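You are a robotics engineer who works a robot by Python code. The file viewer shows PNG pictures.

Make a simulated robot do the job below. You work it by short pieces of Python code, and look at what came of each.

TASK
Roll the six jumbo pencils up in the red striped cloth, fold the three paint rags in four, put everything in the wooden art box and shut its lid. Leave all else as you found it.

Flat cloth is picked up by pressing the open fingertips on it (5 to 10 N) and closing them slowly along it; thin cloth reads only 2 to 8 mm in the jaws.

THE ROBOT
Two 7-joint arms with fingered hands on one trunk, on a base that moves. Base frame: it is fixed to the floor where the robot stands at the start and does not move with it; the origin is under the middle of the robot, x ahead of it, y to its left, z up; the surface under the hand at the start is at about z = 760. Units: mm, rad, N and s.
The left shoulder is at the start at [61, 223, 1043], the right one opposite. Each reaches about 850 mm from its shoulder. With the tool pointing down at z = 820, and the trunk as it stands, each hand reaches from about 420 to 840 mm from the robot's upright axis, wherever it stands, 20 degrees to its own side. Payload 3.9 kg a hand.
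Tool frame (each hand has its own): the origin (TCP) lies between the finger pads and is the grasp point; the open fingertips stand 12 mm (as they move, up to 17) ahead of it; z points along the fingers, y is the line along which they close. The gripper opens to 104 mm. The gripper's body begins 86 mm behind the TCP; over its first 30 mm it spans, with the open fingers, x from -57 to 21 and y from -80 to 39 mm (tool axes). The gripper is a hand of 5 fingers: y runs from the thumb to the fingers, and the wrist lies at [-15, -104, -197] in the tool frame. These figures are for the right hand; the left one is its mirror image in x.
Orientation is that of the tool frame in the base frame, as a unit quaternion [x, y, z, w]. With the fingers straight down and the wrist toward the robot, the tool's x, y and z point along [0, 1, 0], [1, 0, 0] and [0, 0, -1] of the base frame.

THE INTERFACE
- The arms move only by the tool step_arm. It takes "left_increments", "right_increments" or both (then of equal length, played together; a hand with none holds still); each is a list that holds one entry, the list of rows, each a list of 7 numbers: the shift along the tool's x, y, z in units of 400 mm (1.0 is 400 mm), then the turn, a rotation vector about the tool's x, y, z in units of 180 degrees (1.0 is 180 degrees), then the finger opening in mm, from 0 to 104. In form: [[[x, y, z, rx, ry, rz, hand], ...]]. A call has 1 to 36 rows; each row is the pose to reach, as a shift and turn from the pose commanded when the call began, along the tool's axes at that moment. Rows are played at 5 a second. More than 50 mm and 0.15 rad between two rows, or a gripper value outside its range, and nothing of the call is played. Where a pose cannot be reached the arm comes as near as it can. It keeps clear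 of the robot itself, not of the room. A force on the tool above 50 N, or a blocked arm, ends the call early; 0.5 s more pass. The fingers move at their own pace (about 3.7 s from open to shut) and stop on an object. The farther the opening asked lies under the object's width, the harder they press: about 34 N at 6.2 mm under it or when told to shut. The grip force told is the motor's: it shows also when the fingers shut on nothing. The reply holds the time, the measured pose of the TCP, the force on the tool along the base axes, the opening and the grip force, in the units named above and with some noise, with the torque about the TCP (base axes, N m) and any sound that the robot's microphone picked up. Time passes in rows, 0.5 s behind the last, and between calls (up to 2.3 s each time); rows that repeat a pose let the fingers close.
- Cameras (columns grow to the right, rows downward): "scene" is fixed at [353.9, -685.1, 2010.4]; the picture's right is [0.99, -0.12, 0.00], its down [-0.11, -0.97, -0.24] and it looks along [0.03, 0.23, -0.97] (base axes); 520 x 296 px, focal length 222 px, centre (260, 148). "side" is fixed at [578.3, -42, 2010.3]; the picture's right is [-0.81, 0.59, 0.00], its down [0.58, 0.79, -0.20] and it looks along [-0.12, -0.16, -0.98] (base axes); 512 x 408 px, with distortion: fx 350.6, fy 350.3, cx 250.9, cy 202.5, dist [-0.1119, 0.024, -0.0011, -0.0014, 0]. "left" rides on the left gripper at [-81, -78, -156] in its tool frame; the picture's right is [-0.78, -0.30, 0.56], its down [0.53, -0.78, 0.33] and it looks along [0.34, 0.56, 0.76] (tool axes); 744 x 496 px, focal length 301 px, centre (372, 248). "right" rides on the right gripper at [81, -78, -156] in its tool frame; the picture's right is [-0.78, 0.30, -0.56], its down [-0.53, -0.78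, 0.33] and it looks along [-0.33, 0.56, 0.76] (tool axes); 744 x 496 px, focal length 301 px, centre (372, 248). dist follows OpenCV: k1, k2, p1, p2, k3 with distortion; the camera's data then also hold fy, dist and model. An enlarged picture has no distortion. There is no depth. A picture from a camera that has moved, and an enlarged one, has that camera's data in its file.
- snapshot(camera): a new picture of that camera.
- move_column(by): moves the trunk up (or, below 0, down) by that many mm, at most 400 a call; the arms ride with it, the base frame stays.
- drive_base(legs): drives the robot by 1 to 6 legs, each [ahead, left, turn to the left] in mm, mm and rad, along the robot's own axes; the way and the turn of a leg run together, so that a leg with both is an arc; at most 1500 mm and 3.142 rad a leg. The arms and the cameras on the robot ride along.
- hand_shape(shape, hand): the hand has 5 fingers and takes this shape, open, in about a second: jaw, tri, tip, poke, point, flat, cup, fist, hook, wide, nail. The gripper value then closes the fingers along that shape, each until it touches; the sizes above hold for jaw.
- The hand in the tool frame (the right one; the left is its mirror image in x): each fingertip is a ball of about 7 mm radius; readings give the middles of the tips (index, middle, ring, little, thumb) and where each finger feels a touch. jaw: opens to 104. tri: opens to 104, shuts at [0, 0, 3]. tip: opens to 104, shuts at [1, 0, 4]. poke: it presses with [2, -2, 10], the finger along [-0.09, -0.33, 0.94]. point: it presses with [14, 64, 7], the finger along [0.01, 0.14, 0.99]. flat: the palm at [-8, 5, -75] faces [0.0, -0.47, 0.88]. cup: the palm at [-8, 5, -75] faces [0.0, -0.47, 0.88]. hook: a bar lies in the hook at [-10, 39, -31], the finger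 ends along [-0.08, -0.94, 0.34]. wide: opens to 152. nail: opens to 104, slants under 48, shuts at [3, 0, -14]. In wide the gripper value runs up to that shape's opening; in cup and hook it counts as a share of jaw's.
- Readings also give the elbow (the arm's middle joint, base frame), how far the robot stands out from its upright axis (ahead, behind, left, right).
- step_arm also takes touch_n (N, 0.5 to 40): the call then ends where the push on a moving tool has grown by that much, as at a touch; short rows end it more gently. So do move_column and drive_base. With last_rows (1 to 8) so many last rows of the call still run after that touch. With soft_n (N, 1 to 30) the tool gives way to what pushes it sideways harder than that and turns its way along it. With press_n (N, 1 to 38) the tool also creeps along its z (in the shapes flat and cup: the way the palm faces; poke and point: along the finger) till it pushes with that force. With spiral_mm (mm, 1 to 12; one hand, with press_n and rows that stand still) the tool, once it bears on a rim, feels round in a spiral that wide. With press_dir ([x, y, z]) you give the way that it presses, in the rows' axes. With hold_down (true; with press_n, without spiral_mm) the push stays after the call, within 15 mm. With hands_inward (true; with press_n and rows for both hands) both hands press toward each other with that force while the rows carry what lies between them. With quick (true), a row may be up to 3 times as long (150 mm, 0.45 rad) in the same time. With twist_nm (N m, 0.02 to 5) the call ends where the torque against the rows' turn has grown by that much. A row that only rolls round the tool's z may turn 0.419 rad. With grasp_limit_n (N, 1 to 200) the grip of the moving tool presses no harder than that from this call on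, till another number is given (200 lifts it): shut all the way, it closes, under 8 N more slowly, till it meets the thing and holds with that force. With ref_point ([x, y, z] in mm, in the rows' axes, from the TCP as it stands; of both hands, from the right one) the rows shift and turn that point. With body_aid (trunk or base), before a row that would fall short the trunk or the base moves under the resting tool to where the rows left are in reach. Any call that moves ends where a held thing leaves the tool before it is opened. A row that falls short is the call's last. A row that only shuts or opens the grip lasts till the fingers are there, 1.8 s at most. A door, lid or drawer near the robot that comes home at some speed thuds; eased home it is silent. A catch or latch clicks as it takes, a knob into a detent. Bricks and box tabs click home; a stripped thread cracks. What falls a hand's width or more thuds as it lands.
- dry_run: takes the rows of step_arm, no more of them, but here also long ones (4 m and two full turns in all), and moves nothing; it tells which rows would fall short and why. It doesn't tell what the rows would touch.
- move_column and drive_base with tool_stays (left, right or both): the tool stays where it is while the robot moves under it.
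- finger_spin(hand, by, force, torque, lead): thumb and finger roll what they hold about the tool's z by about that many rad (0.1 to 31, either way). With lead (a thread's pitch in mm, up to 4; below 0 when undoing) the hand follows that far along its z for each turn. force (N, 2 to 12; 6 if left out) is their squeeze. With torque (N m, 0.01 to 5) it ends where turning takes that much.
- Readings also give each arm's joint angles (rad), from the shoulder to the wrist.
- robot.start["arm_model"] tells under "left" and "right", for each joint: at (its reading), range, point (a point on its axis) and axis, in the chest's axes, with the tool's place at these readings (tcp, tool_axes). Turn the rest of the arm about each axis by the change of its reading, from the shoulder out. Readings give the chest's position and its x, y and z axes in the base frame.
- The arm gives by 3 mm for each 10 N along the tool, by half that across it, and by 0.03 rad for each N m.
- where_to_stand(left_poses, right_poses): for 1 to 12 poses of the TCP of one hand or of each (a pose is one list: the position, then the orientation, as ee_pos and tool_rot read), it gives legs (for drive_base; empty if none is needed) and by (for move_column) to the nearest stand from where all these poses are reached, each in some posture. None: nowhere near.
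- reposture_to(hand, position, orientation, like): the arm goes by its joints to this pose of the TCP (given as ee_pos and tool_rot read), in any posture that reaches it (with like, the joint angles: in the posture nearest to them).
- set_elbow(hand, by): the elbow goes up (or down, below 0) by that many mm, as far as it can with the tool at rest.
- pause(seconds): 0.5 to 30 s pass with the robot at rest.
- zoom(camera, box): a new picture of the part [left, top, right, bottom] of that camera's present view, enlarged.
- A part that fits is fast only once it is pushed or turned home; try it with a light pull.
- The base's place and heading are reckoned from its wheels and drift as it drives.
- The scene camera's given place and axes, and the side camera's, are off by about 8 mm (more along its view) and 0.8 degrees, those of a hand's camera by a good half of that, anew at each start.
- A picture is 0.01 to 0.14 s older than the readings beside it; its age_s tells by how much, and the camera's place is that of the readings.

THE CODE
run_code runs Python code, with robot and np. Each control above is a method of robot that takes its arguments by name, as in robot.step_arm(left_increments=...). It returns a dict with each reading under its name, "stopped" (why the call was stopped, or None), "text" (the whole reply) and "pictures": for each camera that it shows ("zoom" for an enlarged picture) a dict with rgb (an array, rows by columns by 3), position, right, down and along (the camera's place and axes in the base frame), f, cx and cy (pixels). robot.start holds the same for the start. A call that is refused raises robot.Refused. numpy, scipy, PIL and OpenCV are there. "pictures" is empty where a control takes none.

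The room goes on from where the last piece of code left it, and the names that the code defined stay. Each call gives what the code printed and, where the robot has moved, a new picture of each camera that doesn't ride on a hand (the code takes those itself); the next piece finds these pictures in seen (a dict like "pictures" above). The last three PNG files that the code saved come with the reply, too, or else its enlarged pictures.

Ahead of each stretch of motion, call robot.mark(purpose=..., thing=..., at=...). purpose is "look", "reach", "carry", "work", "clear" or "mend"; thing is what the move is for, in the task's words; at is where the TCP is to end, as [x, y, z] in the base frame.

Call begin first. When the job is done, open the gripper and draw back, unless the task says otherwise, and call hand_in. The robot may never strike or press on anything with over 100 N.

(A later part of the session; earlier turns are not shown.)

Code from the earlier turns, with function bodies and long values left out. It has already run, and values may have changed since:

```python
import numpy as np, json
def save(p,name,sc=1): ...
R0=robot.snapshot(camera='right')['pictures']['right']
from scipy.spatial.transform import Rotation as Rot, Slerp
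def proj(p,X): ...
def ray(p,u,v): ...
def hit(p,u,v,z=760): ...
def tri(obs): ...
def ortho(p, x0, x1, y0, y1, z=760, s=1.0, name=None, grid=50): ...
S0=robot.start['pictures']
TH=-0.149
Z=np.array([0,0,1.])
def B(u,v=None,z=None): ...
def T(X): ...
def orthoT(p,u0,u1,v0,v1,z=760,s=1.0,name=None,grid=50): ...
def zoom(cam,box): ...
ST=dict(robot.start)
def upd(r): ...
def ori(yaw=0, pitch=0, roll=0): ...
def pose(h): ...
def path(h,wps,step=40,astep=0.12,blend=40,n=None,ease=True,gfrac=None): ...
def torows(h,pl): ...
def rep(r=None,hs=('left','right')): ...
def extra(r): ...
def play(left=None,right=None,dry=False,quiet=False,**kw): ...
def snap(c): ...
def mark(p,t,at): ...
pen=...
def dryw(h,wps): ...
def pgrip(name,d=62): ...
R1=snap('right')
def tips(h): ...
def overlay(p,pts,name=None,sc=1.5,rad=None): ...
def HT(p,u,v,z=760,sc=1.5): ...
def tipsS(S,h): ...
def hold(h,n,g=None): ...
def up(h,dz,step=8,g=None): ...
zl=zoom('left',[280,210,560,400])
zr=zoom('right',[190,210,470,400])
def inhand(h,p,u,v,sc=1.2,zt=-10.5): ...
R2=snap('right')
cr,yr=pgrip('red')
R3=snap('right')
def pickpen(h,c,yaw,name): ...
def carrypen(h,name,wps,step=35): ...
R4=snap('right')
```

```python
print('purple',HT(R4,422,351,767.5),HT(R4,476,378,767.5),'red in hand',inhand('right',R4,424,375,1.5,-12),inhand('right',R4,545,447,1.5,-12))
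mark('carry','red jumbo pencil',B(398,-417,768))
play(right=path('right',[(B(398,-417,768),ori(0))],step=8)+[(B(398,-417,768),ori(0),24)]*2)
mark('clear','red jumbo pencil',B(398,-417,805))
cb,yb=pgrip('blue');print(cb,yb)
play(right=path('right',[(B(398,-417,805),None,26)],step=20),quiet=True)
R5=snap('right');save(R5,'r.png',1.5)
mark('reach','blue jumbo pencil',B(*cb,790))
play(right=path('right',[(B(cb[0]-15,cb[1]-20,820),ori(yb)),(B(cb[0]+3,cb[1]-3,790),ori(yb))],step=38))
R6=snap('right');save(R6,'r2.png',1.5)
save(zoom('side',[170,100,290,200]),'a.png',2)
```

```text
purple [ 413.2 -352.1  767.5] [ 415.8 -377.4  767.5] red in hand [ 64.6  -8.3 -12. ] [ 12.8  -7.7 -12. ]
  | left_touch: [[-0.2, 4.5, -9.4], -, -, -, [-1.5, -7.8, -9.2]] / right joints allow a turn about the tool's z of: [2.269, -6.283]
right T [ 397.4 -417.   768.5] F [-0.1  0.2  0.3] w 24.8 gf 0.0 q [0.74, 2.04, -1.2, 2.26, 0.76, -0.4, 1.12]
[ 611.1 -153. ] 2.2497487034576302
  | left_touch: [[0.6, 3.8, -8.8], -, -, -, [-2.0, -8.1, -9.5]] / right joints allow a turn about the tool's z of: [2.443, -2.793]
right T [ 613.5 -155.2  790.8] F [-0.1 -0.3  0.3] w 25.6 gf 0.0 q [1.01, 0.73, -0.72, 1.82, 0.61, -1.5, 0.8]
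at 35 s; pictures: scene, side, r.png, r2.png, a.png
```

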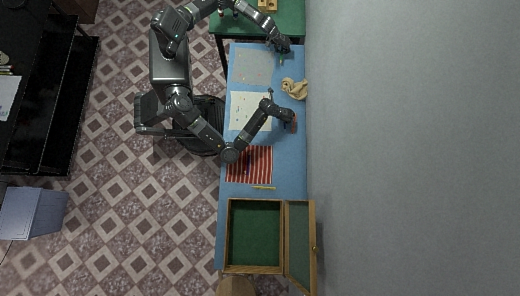

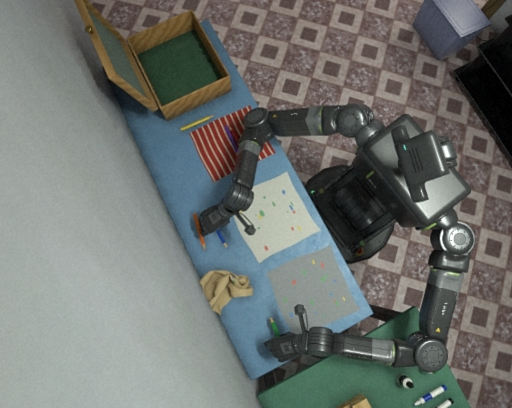

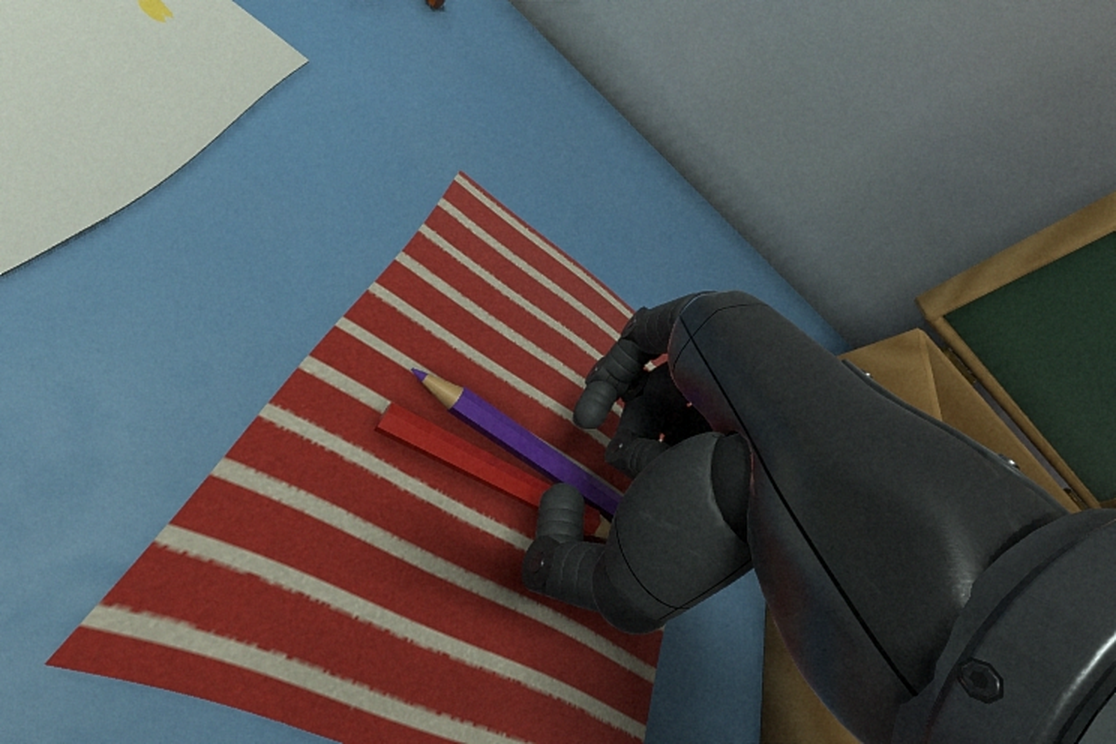

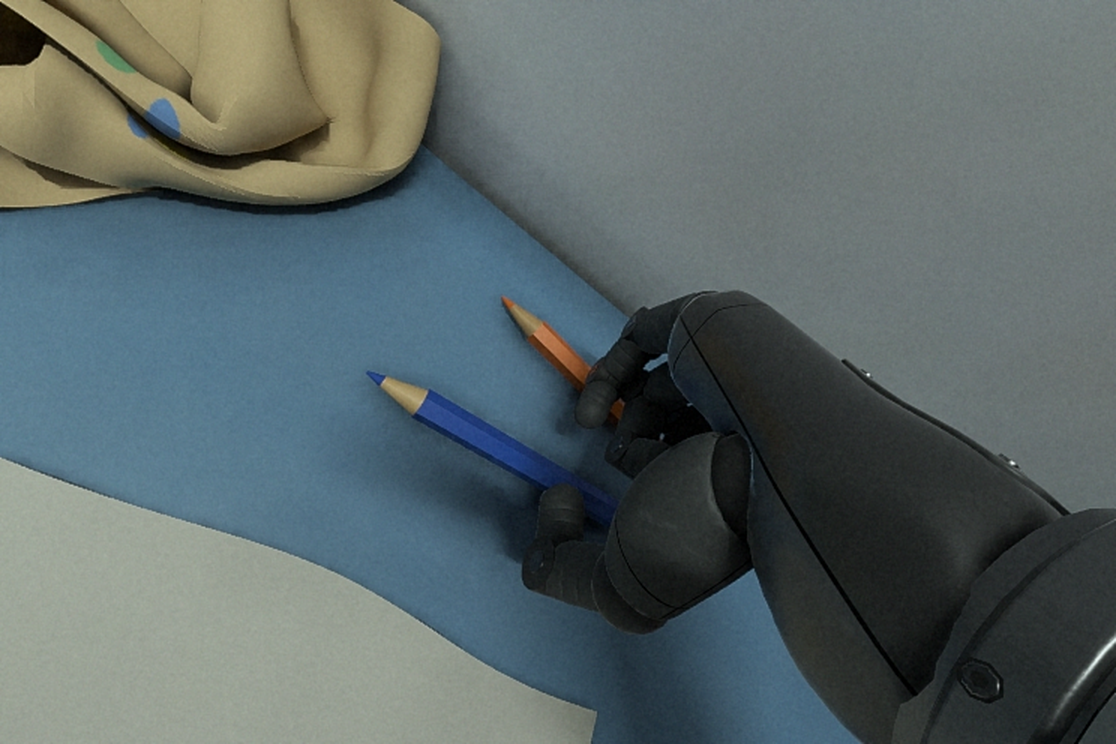

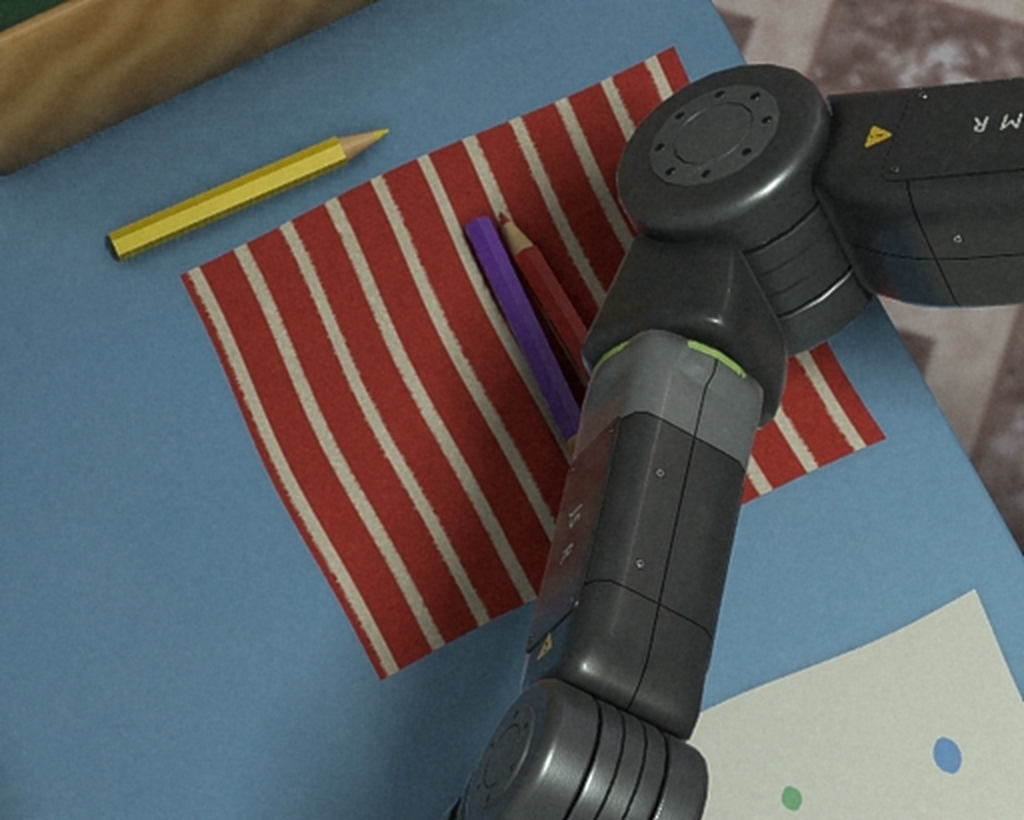

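```python
print('pile purple',HT(R5,411,370,767.5),HT(R5,456,400,767.5),HT(R5,612,504,767.5),'red',HT(R5,384,415,767.5),HT(R5,540,492,767.5))
print('blue',HT(R6,366,372,766),HT(R6,421,402,766),HT(R6,605,513,766),'orange',HT(R6,502,296,766),HT(R6,585,380,766))
if pickpen('right',[614,-156],yb,'blue'):
    carrypen('right','blue',[(B(605,-165,815),None),(B(392,-425,822),ori(0)),(B(379,-433,785),ori(0))])
R7=snap('right');save(R7,'r.png',1.5)
```

```text
pile purple [ 413.1 -352.3  767.5] [ 412.  -376.7  767.5] [ 407.5 -477.4  767.5] red [ 388.9 -352.6  767.5] [ 393.4 -434.   767.5]
blue [608.8 -75.1 766. ] [610.5 -99.5 766. ] [ 612.7 -203.   766. ] orange [ 683.3 -105.8  766. ] [ 671.8 -167.1  766. ]
right T [ 613.3 -155.9  752.1] F [ 0.  -0.2  1.3] w 25.8 gf 0.0 q [0.94, 0.72, -0.74, 1.78, 0.56, -1.43, 0.8]
  | left_touch: [[-0.3, 4.0, -8.2], -, -, -, [-3.7, -7.9, -9.8]] / right_touch: [[3.7, 6.2, -14.1], -, -, -, [3.8, -7.9, -12.6]] / right joints allow a turn about the tool's z of: [2.443, -2.618]
right T [ 613.4 -156.3  752.2] F [-0.1 -0.1  1.8] w 10.1 gf 5.4 q [0.94, 0.72, -0.74, 1.78, 0.56, -1.43, 0.8]
  | left_touch: [[0.0, 4.4, -8.5], -, -, -, [-3.2, -8.5, -10.1]] / right_touch: [[2.6, 5.7, -13.9], -, -, -, [3.3, -7.8, -13.0]] / right joints allow a turn about the tool's z of: [1.92, -6.283]
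right T [ 381.1 -433.3  783.9] F [-0.2  0.  -0.1] w 8.8 gf 4.5 q [0.73, 2.14, -1.22, 2.26, 0.89, -0.3, 1.0]
at 44 s; pictures: scene, side, r.png
```

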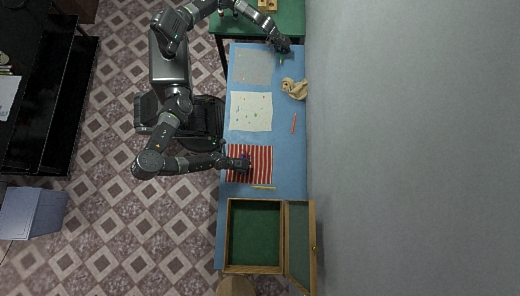

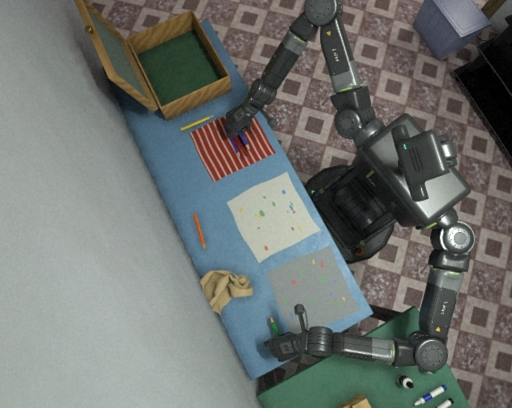

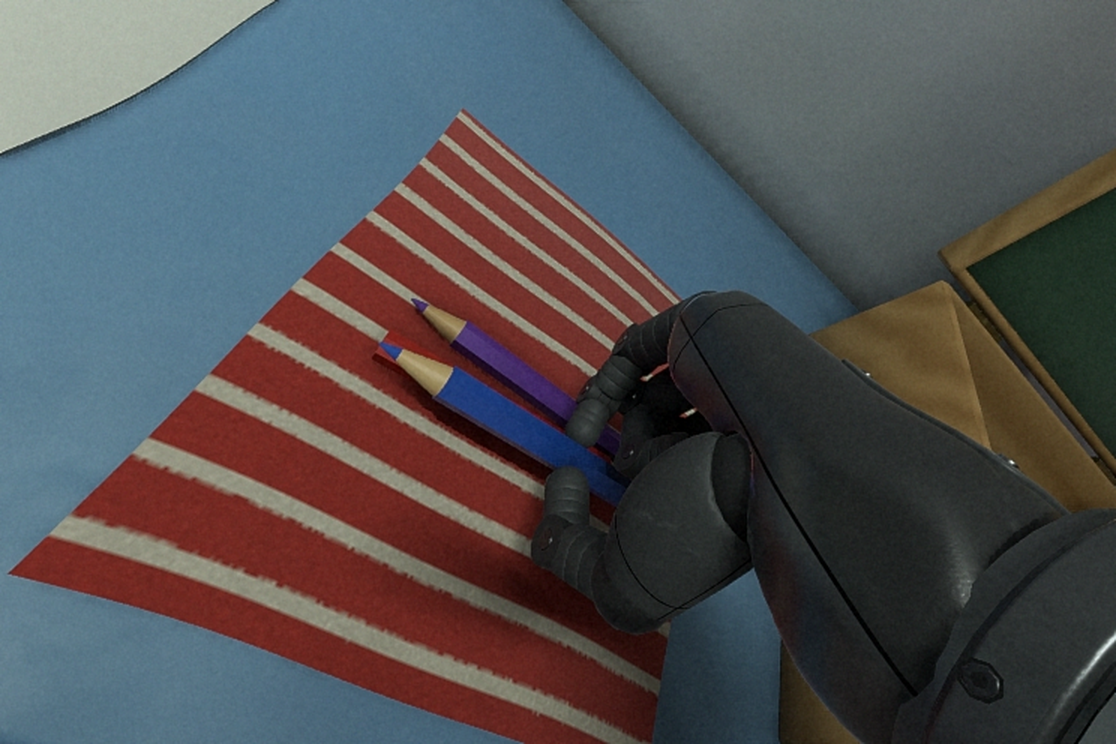

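```python
def droppen(h,name,u,v,z,yaw):
    mark('carry',name+' jumbo pencil',B(u,v,z))
    play(**{h:path(h,[(B(u,v,z),ori(yaw))],step=8)+[(B(u,v,z),ori(yaw),24)]*2})
    mark('clear',name+' jumbo pencil',B(u,v,z+38))
    play(**{h:path(h,[(B(u,v,z+38),None,26)],step=20)},quiet=True)
    return snap(h)
R8=droppen('right','blue',380.5,-434,768,1); save(R8,'r.png',1.5)
pen['orange']=([658,-243],[683,-105.5]);co,yo=pgrip('orange');print(co,yo)
mark('reach','orange jumbo pencil',B(*co,790))
play(right=path('right',[(B(co[0]-15,co[1]-20,822),ori(yo)),(B(co[0]+3,co[1]-3,790),ori(yo))],step=38))
R9=snap('right');save(R9,'r2.png',1.5)
```

```text
| left_touch: [[0.3, 5.0, -9.3], -, -, -, [-2.6, -7.2, -10.9]] / right joints allow a turn about the tool's z of: [2.269, -6.283]
right T [ 380.6 -434.   767.8] F [-0.4 -0.2  0.4] w 24.1 gf 0.1 q [0.8, 2.09, -1.3, 2.25, 0.79, -0.32, 1.03]
[ 669.1 -182. ] -10.304846468766033
  | left_touch: [[-0.2, 4.3, -8.0], -, -, -, [-3.1, -7.8, -9.7]] / right joints allow a turn about the tool's z of: [1.92, -1.92]
right T [ 671.  -185.1  791.5] F [-0.3 -0.5  0.3] w 26.0 gf 0.1 q [1.11, 0.66, -0.74, 1.58, 0.54, -1.5, 0.86]
at 52 s; pictures: scene, side, r.png, r2.png
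```

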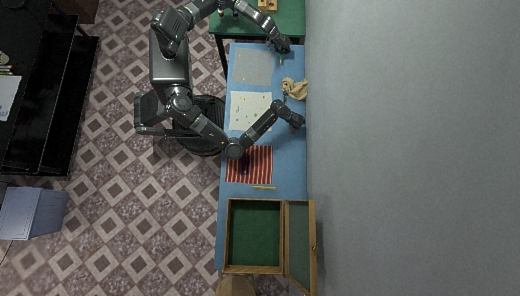

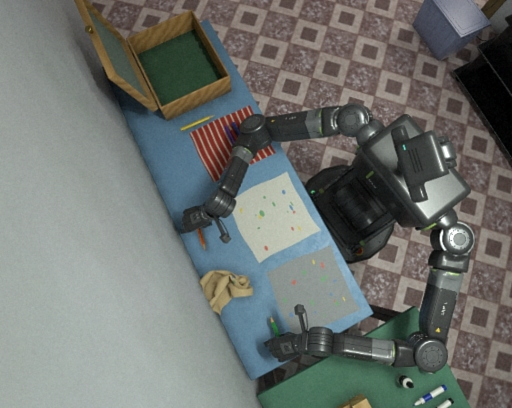

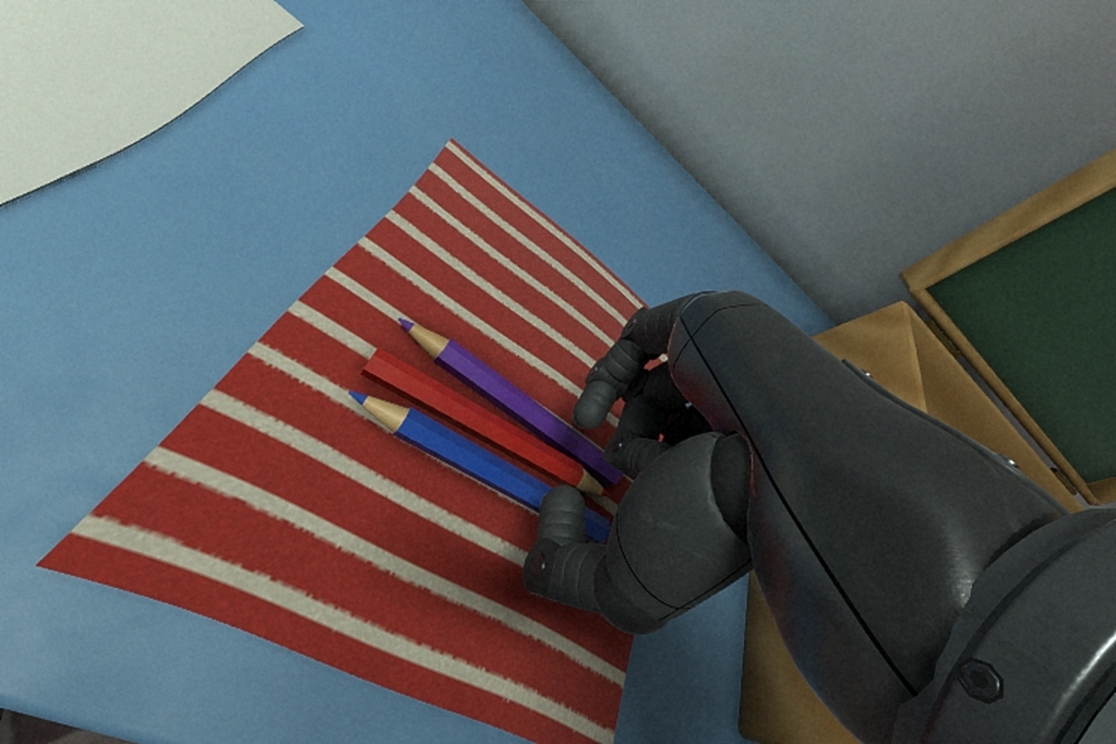

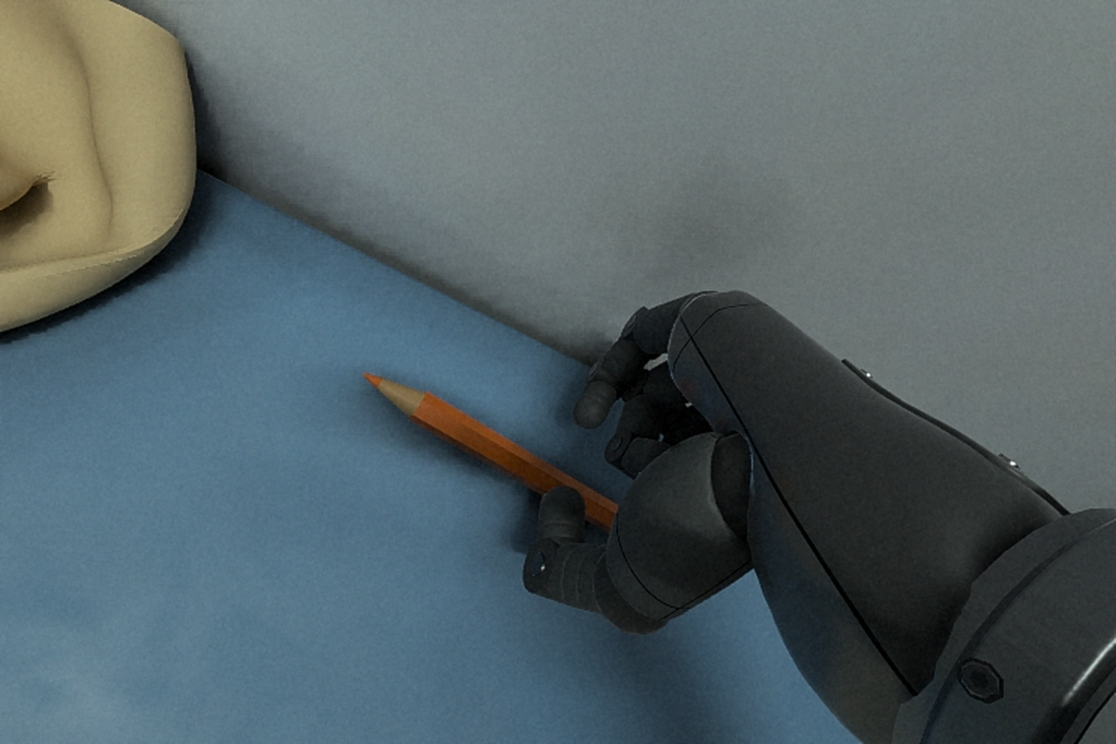

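```python
print('blue',HT(R8,349,392,767.5),HT(R8,400,421,767.5),HT(R8,600,531,767.5),'red',HT(R8,372,362,767.5),HT(R8,580,476,767.5),'purple',HT(R8,442,350,767.5),HT(R8,615,475,767.5))
if pickpen('right',[671.5,-185],yo,'orange'):
    carrypen('right','orange',[(B(660,-195,815),None),(B(420,-425,824),ori(0)),(B(408,-434,790),ori(0))])
    R10=snap('right');save(R10,'r.png',1.5)
```

```text
blue [ 371.9 -352.7  767.5] [ 372.1 -376.3  767.5] [ 374.6 -491.5  767.5] red [ 388.6 -353.2  767.5] [ 395.  -470.3  767.5] purple [ 412.9 -375.9  767.5] [ 406.9 -491.8  767.5]
right T [ 671.2 -185.2  752.4] F [ 0.  -0.1  0.9] w 26.0 gf 0.0 q [1.04, 0.65, -0.76, 1.54, 0.49, -1.43, 0.88]
  | left_touch: [[0.3, 4.4, -9.1], -, -, -, [-3.2, -8.0, -10.1]] / right_touch: [[4.2, 8.9, -11.7], -, -, -, [1.6, -8.4, -13.6]] / right joints allow a turn about the tool's z of: [1.745, -1.92]
right T [ 671.1 -185.   752.1] F [-0.1 -0.5  3.6] w 9.4 gf 4.7 q [1.04, 0.65, -0.76, 1.54, 0.49, -1.43, 0.88]
  | left_touch: [[0.0, 4.5, -9.3], -, -, -, [-2.5, -7.2, -9.9]] / right_touch: [[0.4, 5.5, -9.6], -, -, -, [1.8, -8.1, -11.3]] / right joints allow a turn about the tool's z of: [1.745, -0.175]
right T [ 408.1 -433.4  789. ] F [-0.1  0.   0.1] w 7.8 gf 5.5 q [0.64, 2.1, -1.08, 2.2, 1.03, -0.33, 0.91]
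at 60 s; pictures: scene, side, r.png
```

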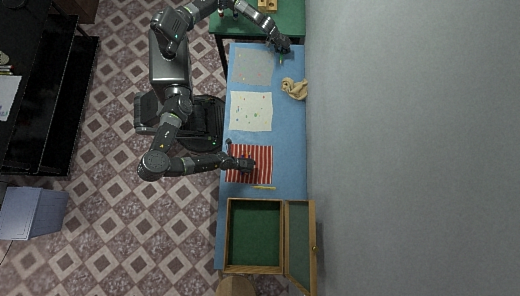

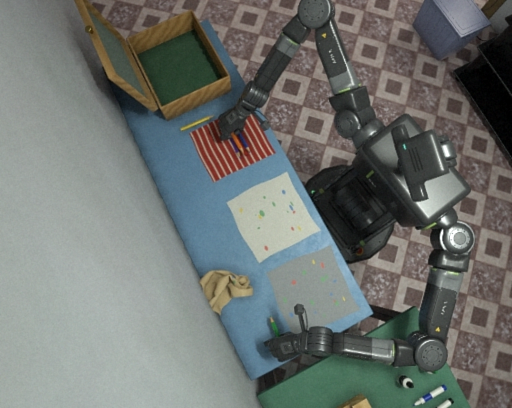

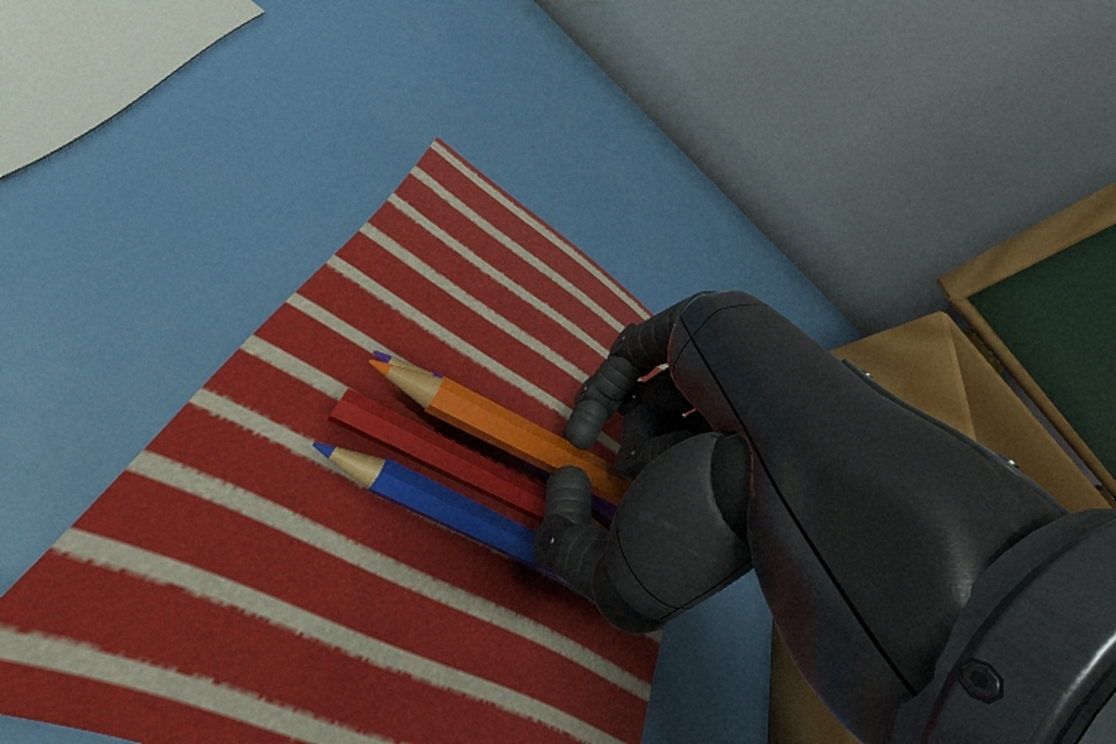

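```python
a,b=inhand('right',R10,368,360,1.5,-11),inhand('right',R10,550,452,1.5,-11);print(a,b)
dy=np.degrees(np.arctan2(-(a[1]-b[1]),a[0]-b[0]));print(dy)
R11=droppen('right','orange',408.5,-434,771.5,-dy); save(R11,'r.png',1.5)
zs=zoom('side',[170,100,290,200])
print('yellow side',HT(zs,113,247,766,2),HT(zs,389,131,766,2),'box',HT(R8,738,735,760))
print('yellow R1',HT(R1,768,645,766),HT(R1,765,740,766),HT(R0,616,641,766))
print('cloth side',[HT(zs,u,v,760.5,2) for u,v in [(180,274),(674,47),(886,437),(382,680)]])
```

```text
[ 81.9 -13.4 -11. ] [  9.5  -7.9 -11. ]
4.403947546886411
  | left_touch: [[-0.7, 4.4, -9.4], -, -, -, [-3.2, -7.7, -9.5]] / right joints allow a turn about the tool's z of: [2.269, -6.283]
right T [ 409.  -433.9  771.9] F [-0.2 -0.2 -0.1] w 23.7 gf 0.0 q [0.78, 2.02, -1.2, 2.22, 0.83, -0.44, 1.09]
yellow side [ 566.1 -559.5  766. ] [ 425.1 -552.4  766. ] box [ 316.3 -620.8  760. ]
yellow R1 [ 561.6 -561.2  766. ] [ 511.9 -560.5  766. ] [ 424.9 -556.7  766. ]
cloth side [array([ 543.8, -535.3,  760.5]), array([ 284.1, -530.9,  760.5]), array([ 287.1, -311. ,  760.5]), array([ 546.6, -314.3,  760.5])]
at 64 s; pictures: scene, side, r.png
```

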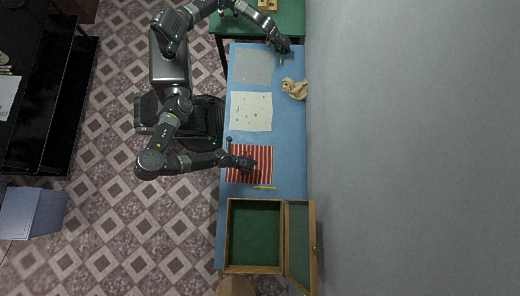

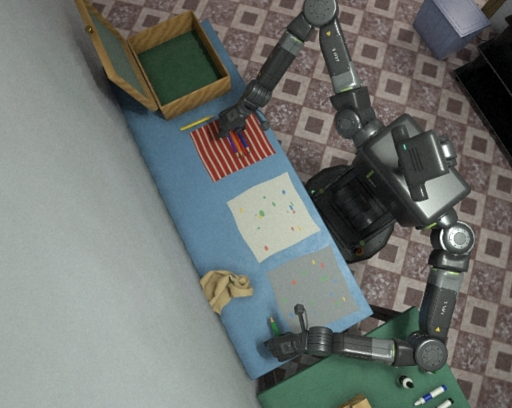

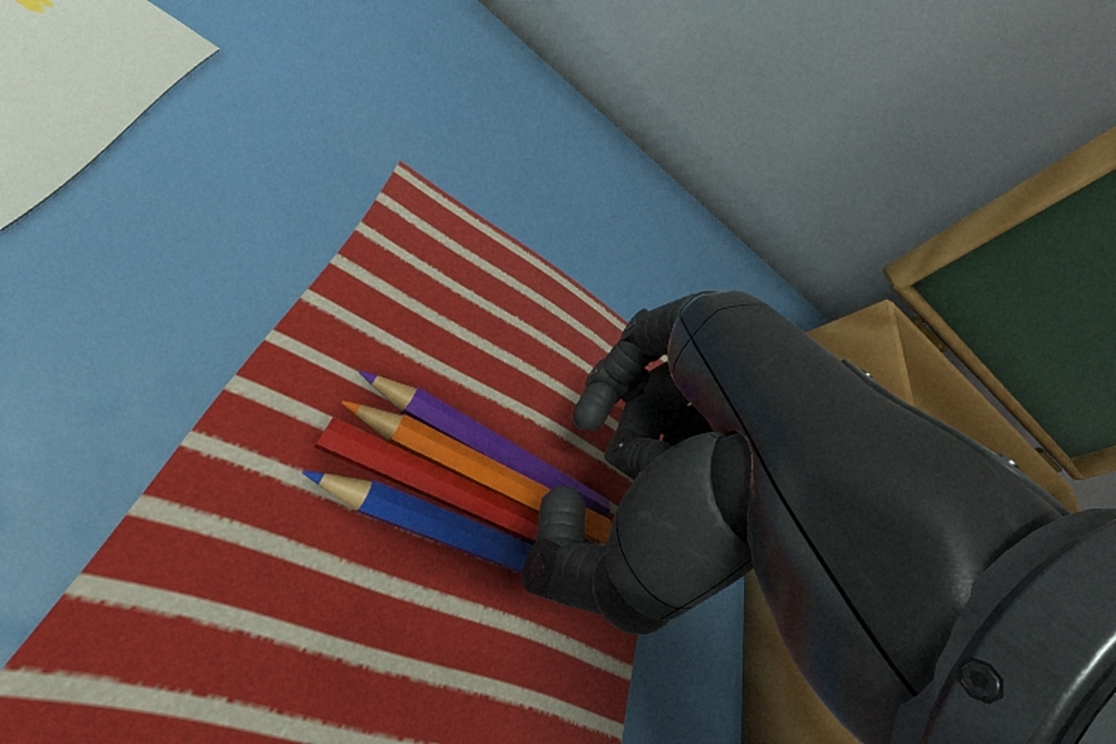

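```python
for n,pts in dict(purple=[(359,373),(410,401),(600,503)],orange=[(341,402),(398,429),(600,528)],red=[(327,433),(530,524)],blue=[(302,471),(365,497),(520,556)]).items(): print(n,[HT(R11,u,v,767.5) for u,v in pts])
mark('reach','yellow jumbo pencil',B(504,-556,790))
pl=path('right',[(B(480,-520,825),ori(-70)),(B(504,-555,790),ori(-92))],step=35,astep=0.13)
play(right=pl,dry=True); play(right=pl)
R12=snap('right');save(R12,'r.png',1.5)
```

```text
purple [array([ 418.3, -352.4,  767.5]), array([ 417.1, -376.8,  767.5]), array([ 412.7, -490. ,  767.5])]
orange [array([ 403.4, -352. ,  767.5]), array([ 403.1, -377.4,  767.5]), array([ 400.3, -493. ,  767.5])]
red [array([ 389.6, -353.3,  767.5]), array([ 388. , -452.1,  767.5])]
blue [array([ 372.9, -352.3,  767.5]), array([ 372.4, -377.3,  767.5]), array([ 373. , -451.4,  767.5])]
DRY every row is in reach
right fingertips at the last pose, as now bent (base frame): [[414.0, -644.0, 804.0], [408.0, -619.0, 838.0], [392.0, -612.0, 845.0], [380.0, -609.0, 852.0], [421.0, -604.0, 805.0]]
  | left_touch: [[0.8, 3.2, -9.4], -, -, -, [-2.7, -8.0, -9.8]] / right joints allow a turn about the tool's z of: [1.745, -1.396]
right T [ 503.4 -555.5  790.2] F [ 0.1 -0.1  0.2] w 25.4 gf 0.2 q [0.81, 1.38, -0.65, 1.6, 0.8, -1.77, 1.84]
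at 67 s; pictures: scene, side, r.png
```

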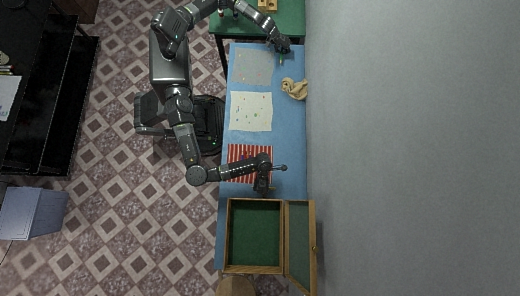

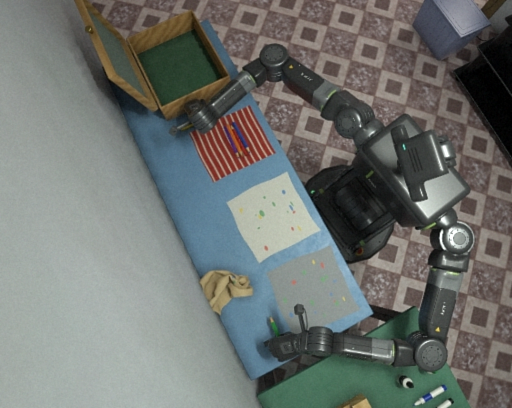

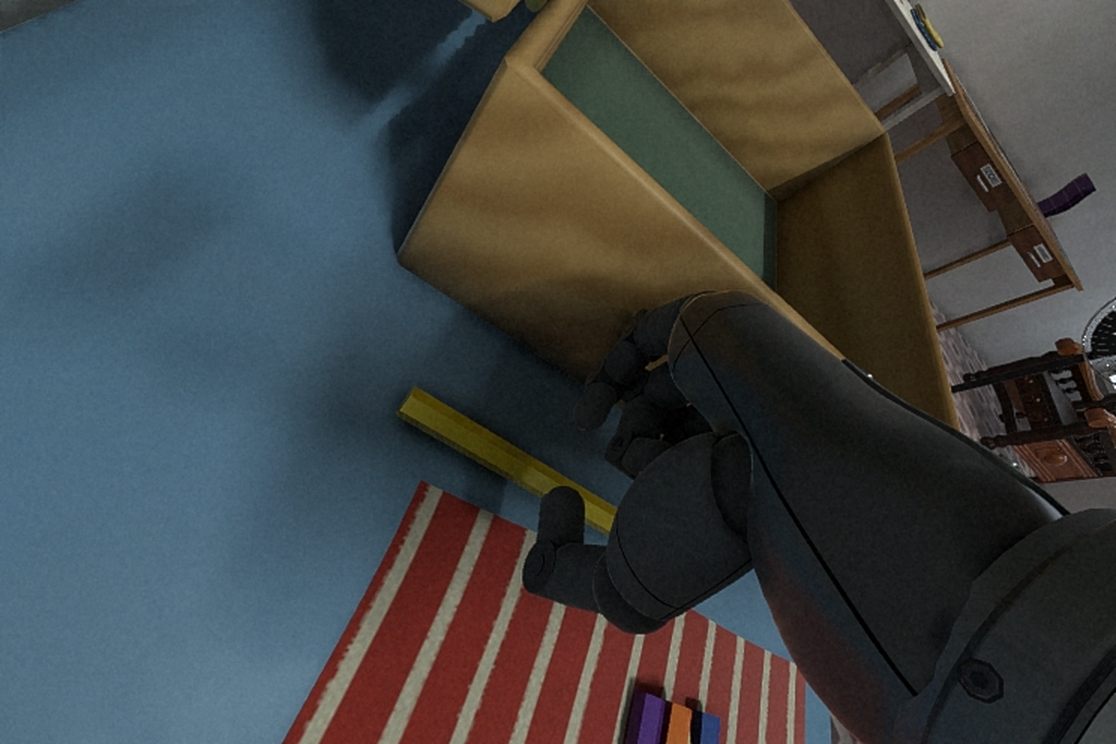

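```python
print(HT(R12,408,404,766),HT(R12,605,516,766),'corner',HT(R12,422,481,760.5),'box',HT(R12,398,261,760))
if pickpen('right',[503,-558.5],-92,'yellow'):
    carrypen('right','yellow',[(B(500,-548,818),ori(-88)),(B(415,-430,826),ori(-8)),(B(403,-418,792),ori(-1))])
    R13=snap('right');save(R13,'r.png',1.5)
```

```text
[ 562.2 -554.6  766. ] [ 454.3 -550.9  766. ] corner [ 542.5 -530.7  760.5] box [ 595.7 -616.8  760. ]
right T [ 503.4 -558.1  752.8] F [-0.2 -0.1  1.7] w 25.6 gf 0.1 q [0.74, 1.37, -0.67, 1.58, 0.78, -1.68, 1.89]
  | left_touch: [[0.0, 3.9, -8.7], -, -, -, [-2.8, -7.9, -10.3]] / right_touch: [[4.9, 7.3, -12.8], -, -, -, [3.5, -7.3, -13.3]] / right joints allow a turn about the tool's z of: [1.745, -1.222]
right T [ 503.4 -558.1  752.3] F [-0.3 -0.1  3.2] w 9.7 gf 4.8 q [0.74, 1.37, -0.67, 1.58, 0.78, -1.67, 1.89]
  | left_touch: [[-0.3, 3.7, -9.3], -, -, -, [-1.5, -8.4, -9.2]] / right_touch: [[4.5, 5.2, -13.4], -, -, -, [3.4, -8.4, -13.6]] / right joints allow a turn about the tool's z of: [1.745, -0.175]
right T [ 402.7 -418.4  790.5] F [-0.2 -0.2  0.1] w 8.2 gf 4.8 q [0.72, 2.09, -1.11, 2.27, 0.92, -0.42, 1.03]
at 76 s; pictures: scene, side, r.png
```

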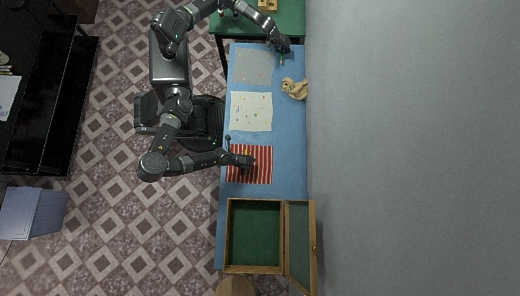

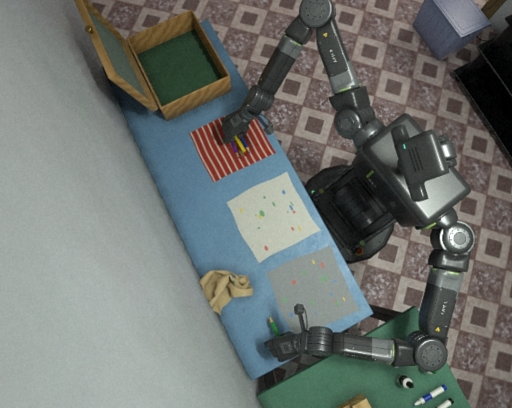

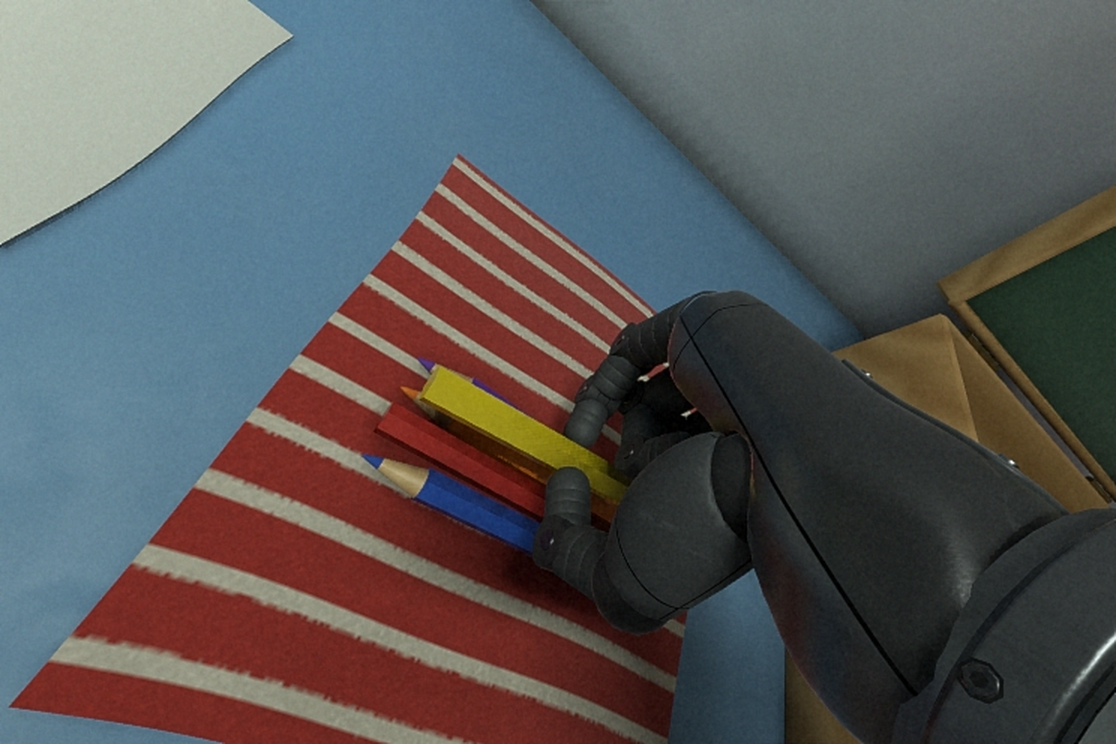

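```python
a,b=inhand('right',R13,428,385,1.5,-12),inhand('right',R13,555,450,1.5,-12);print(a,b)
dy=np.degrees(np.arctan2(-(a[1]-b[1]),a[0]-b[0]));print(dy)
R14=droppen('right','yellow',402.5,-416,769.5,-dy-0.5); save(R14,'r.png',1.5)
def Tpose(h,u,v,z,o): return [*B(u,v,z).tolist(),*o.as_quat().tolist()]
# reach test for the planned stand, by moving the targets instead of the base
def rel(stand,X,o):
    # the pose that stands to the robot now as (X,o) would from stand=(u,v)
    x,y,th=ST['robot x, y, heading']; Rz=Rot.from_rotvec(Z*(th-TH))
    return np.array([x,y,0])+Rz.apply(X-B(stand[0],stand[1],0)),Rz*o
stand=(-150,-423)
for h,s in (('right',1),('left',-1)):
    w=[rel(stand,B(320,-423-s*200,930),ori(s*20)),rel(stand,B(305,-423-s*95,800),ori(s*40)),rel(stand,B(305,-423-s*95,771),ori(s*40)),rel(stand,B(430,-423-s*85,800),ori(s*40,-25)),rel(stand,B(530,-423-s*85,771),ori(0,0,s*28))]
    dryw(h,w)
```

```text
[ 61.6 -10.4 -12. ] [  8.1  -6.4 -12. ]
4.298693243882266
  | left_touch: [[-0.6, 3.9, -8.3], -, -, -, [-0.5, -8.1, -8.8]] / right joints allow a turn about the tool's z of: [2.094, -6.283]
right T [ 402.3 -415.6  769.7] F [-0.1 -0.3  0.4] w 23.9 gf 0.0 q [0.81, 2.01, -1.21, 2.27, 0.76, -0.5, 1.17]
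every row is in reach
right fingertips at the last pose, as now bent (base frame): [[697.0, -88.0, 785.0], [673.0, -115.0, 810.0], [670.0, -133.0, 810.0], [668.0, -145.0, 810.0], [657.0, -90.0, 786.0]]
every row is in reach
left fingertips at the last pose, as now bent (base frame): [[687.0, 88.0, 784.0], [675.0, 121.0, 817.0], [673.0, 138.0, 816.0], [672.0, 151.0, 814.0], [664.0, 90.0, 786.0]]
at 80 s; pictures: scene, side, r.png
```

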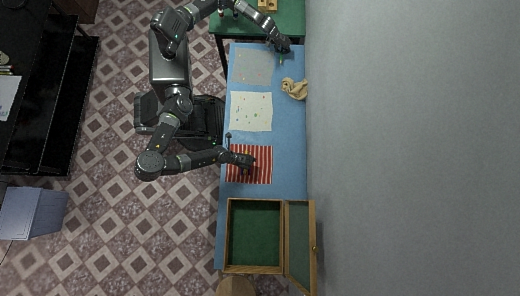

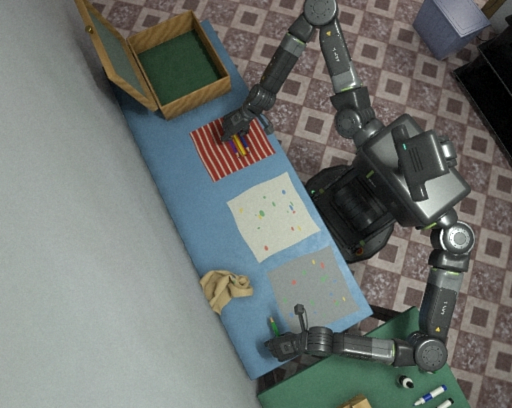

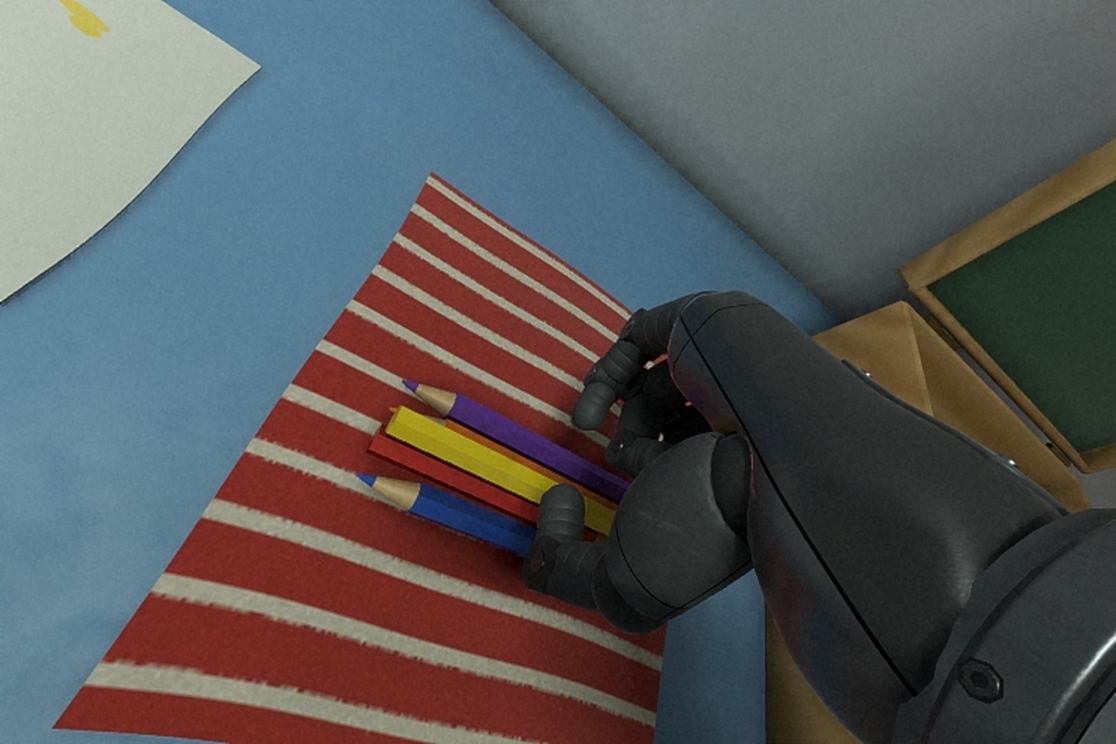

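```python
def leg_to(u,v):
    x,y,th=ST['robot x, y, heading']; d=B(u,v,0)[:2]-np.array([x,y]); dth=TH-th; a=th+dth/2
    k=1 if abs(dth)<1e-6 else (dth/2)/np.sin(dth/2)
    return [float(k*(d[0]*np.cos(a)+d[1]*np.sin(a))),float(k*(-d[0]*np.sin(a)+d[1]*np.cos(a))),float(dth)]
Xl,ol=rel(stand,B(400,-300,860),ori(0)); Xr,orr=rel(stand,B(320,-650,925),ori(20))
print(T(Xl),T(Xr))
mark('carry','green jumbo pencil',B(400,-300,860))
pr=path('right',[(B(410,-400,880),None),(Xr,orr,40)],step=30)
pl=path('left',[(B(585,262,835),None),(Xl,ol)],n=len(pr))
play(left=pl,right=pr,dry=True)
play(left=pl,right=pr)
leg=leg_to(*stand);print(leg)
r=upd(robot.drive_base(legs=[leg]));extra(r);rep(r);print(ST['robot x, y, heading'],ST['stands out'])
L2=snap('left');R15=snap('right');save(L2,'l.png',1.5);save(R15,'r.png',1.5)
```

```text
[523.4 203.9 860. ] [ 495.5 -154.1  925. ]
DRY every row is in reach
left fingertips at the last pose, as now bent (base frame): [[557.0, 120.0, 873.0], [545.0, 133.0, 917.0], [543.0, 149.0, 924.0], [542.0, 161.0, 929.0], [534.0, 121.0, 875.0]]
right fingertips at the last pose, as now bent (base frame): [[484.0, -216.0, 938.0], [465.0, -236.0, 973.0], [468.0, -252.0, 981.0], [470.0, -263.0, 987.0], [447.0, -231.0, 940.0]]
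  | left_touch: [[-0.2, 4.1, -8.4], -, -, -, [-2.2, -8.7, -8.6]] / left joints allow a turn about the tool's z of: [0.698, -5.411] / right joints allow a turn about the tool's z of: [1.92, -2.793]
left T [523.2 204.1 860.1] F [0.  0.2 0. ] w 6.1 gf 4.7 q [1.69, 0.7, -1.44, 1.94, -2.19, 1.44, -1.9]
right T [ 494.3 -154.7  925.5] F [ 0.  -0.2  0. ] w 39.9 gf 0.1 q [-0.22, 2.29, 0.42, 2.19, 1.6, -0.61, 0.78]
[-178.2739786195763, -413.0279164886758, -0.147]
  | left_touch: [[0.4, 4.3, -8.4], -, -, -, [-2.3, -8.0, -8.7]]
left T [ 400.  -301.4  860.1] F [-0.1  0.   0.3] w 6.1 gf 5.3 q [1.69, 0.7, -1.45, 1.94, -2.19, 1.45, -1.9]
right T [ 319.7 -652.7  925.5] F [0.  0.  0.2] w 39.9 gf 0.0 q [-0.22, 2.29, 0.42, 2.19, 1.6, -0.61, 0.78]
[-207.5, -404.5, -0.139] [600.0, 430.0, 480.0, 550.0]
at 86 s; pictures: scene, side, l.png, r.png
```

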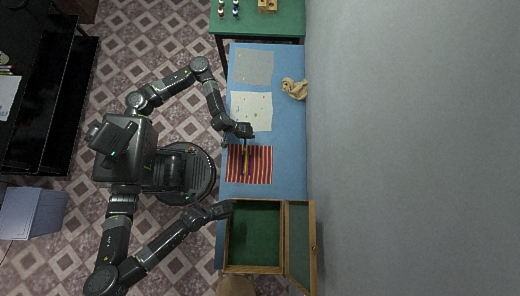

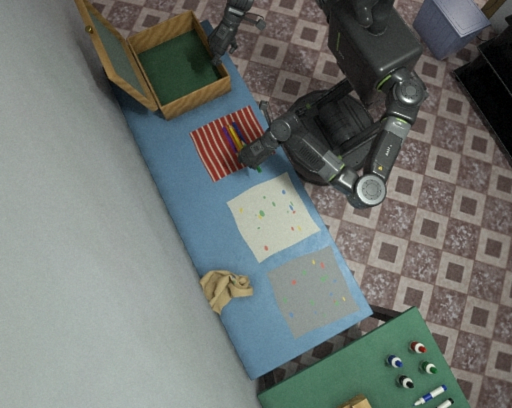

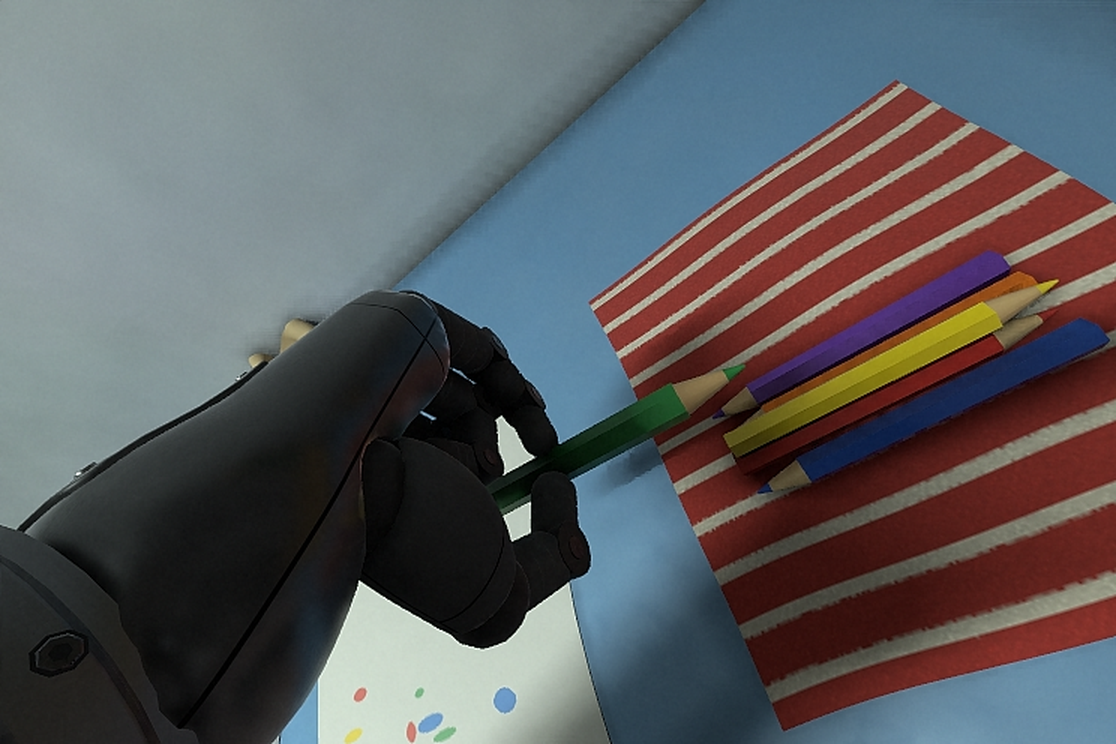

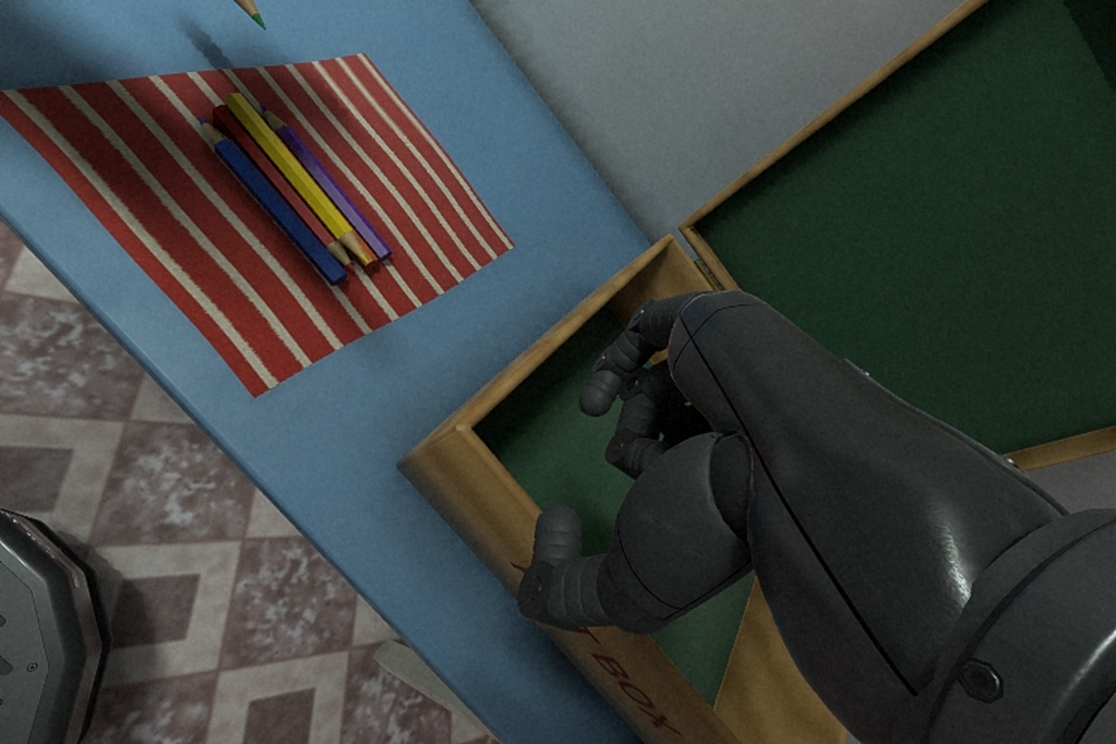

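```python
from scipy.optimize import least_squares
SC0=S0['scene']; SD0=S0['side']
zsc=zoom('scene',[205,35,325,205]); save(zsc,'a.png',3.5)
zsd=zoom('side',[180,160,380,350]); save(zsd,'b.png',2.5)
print(zsc['rgb'].shape,zsd['rgb'].shape)
```

```text
(296, 520, 3) (410, 512, 3)
at 86 s; pictures: a.png, b.png
```

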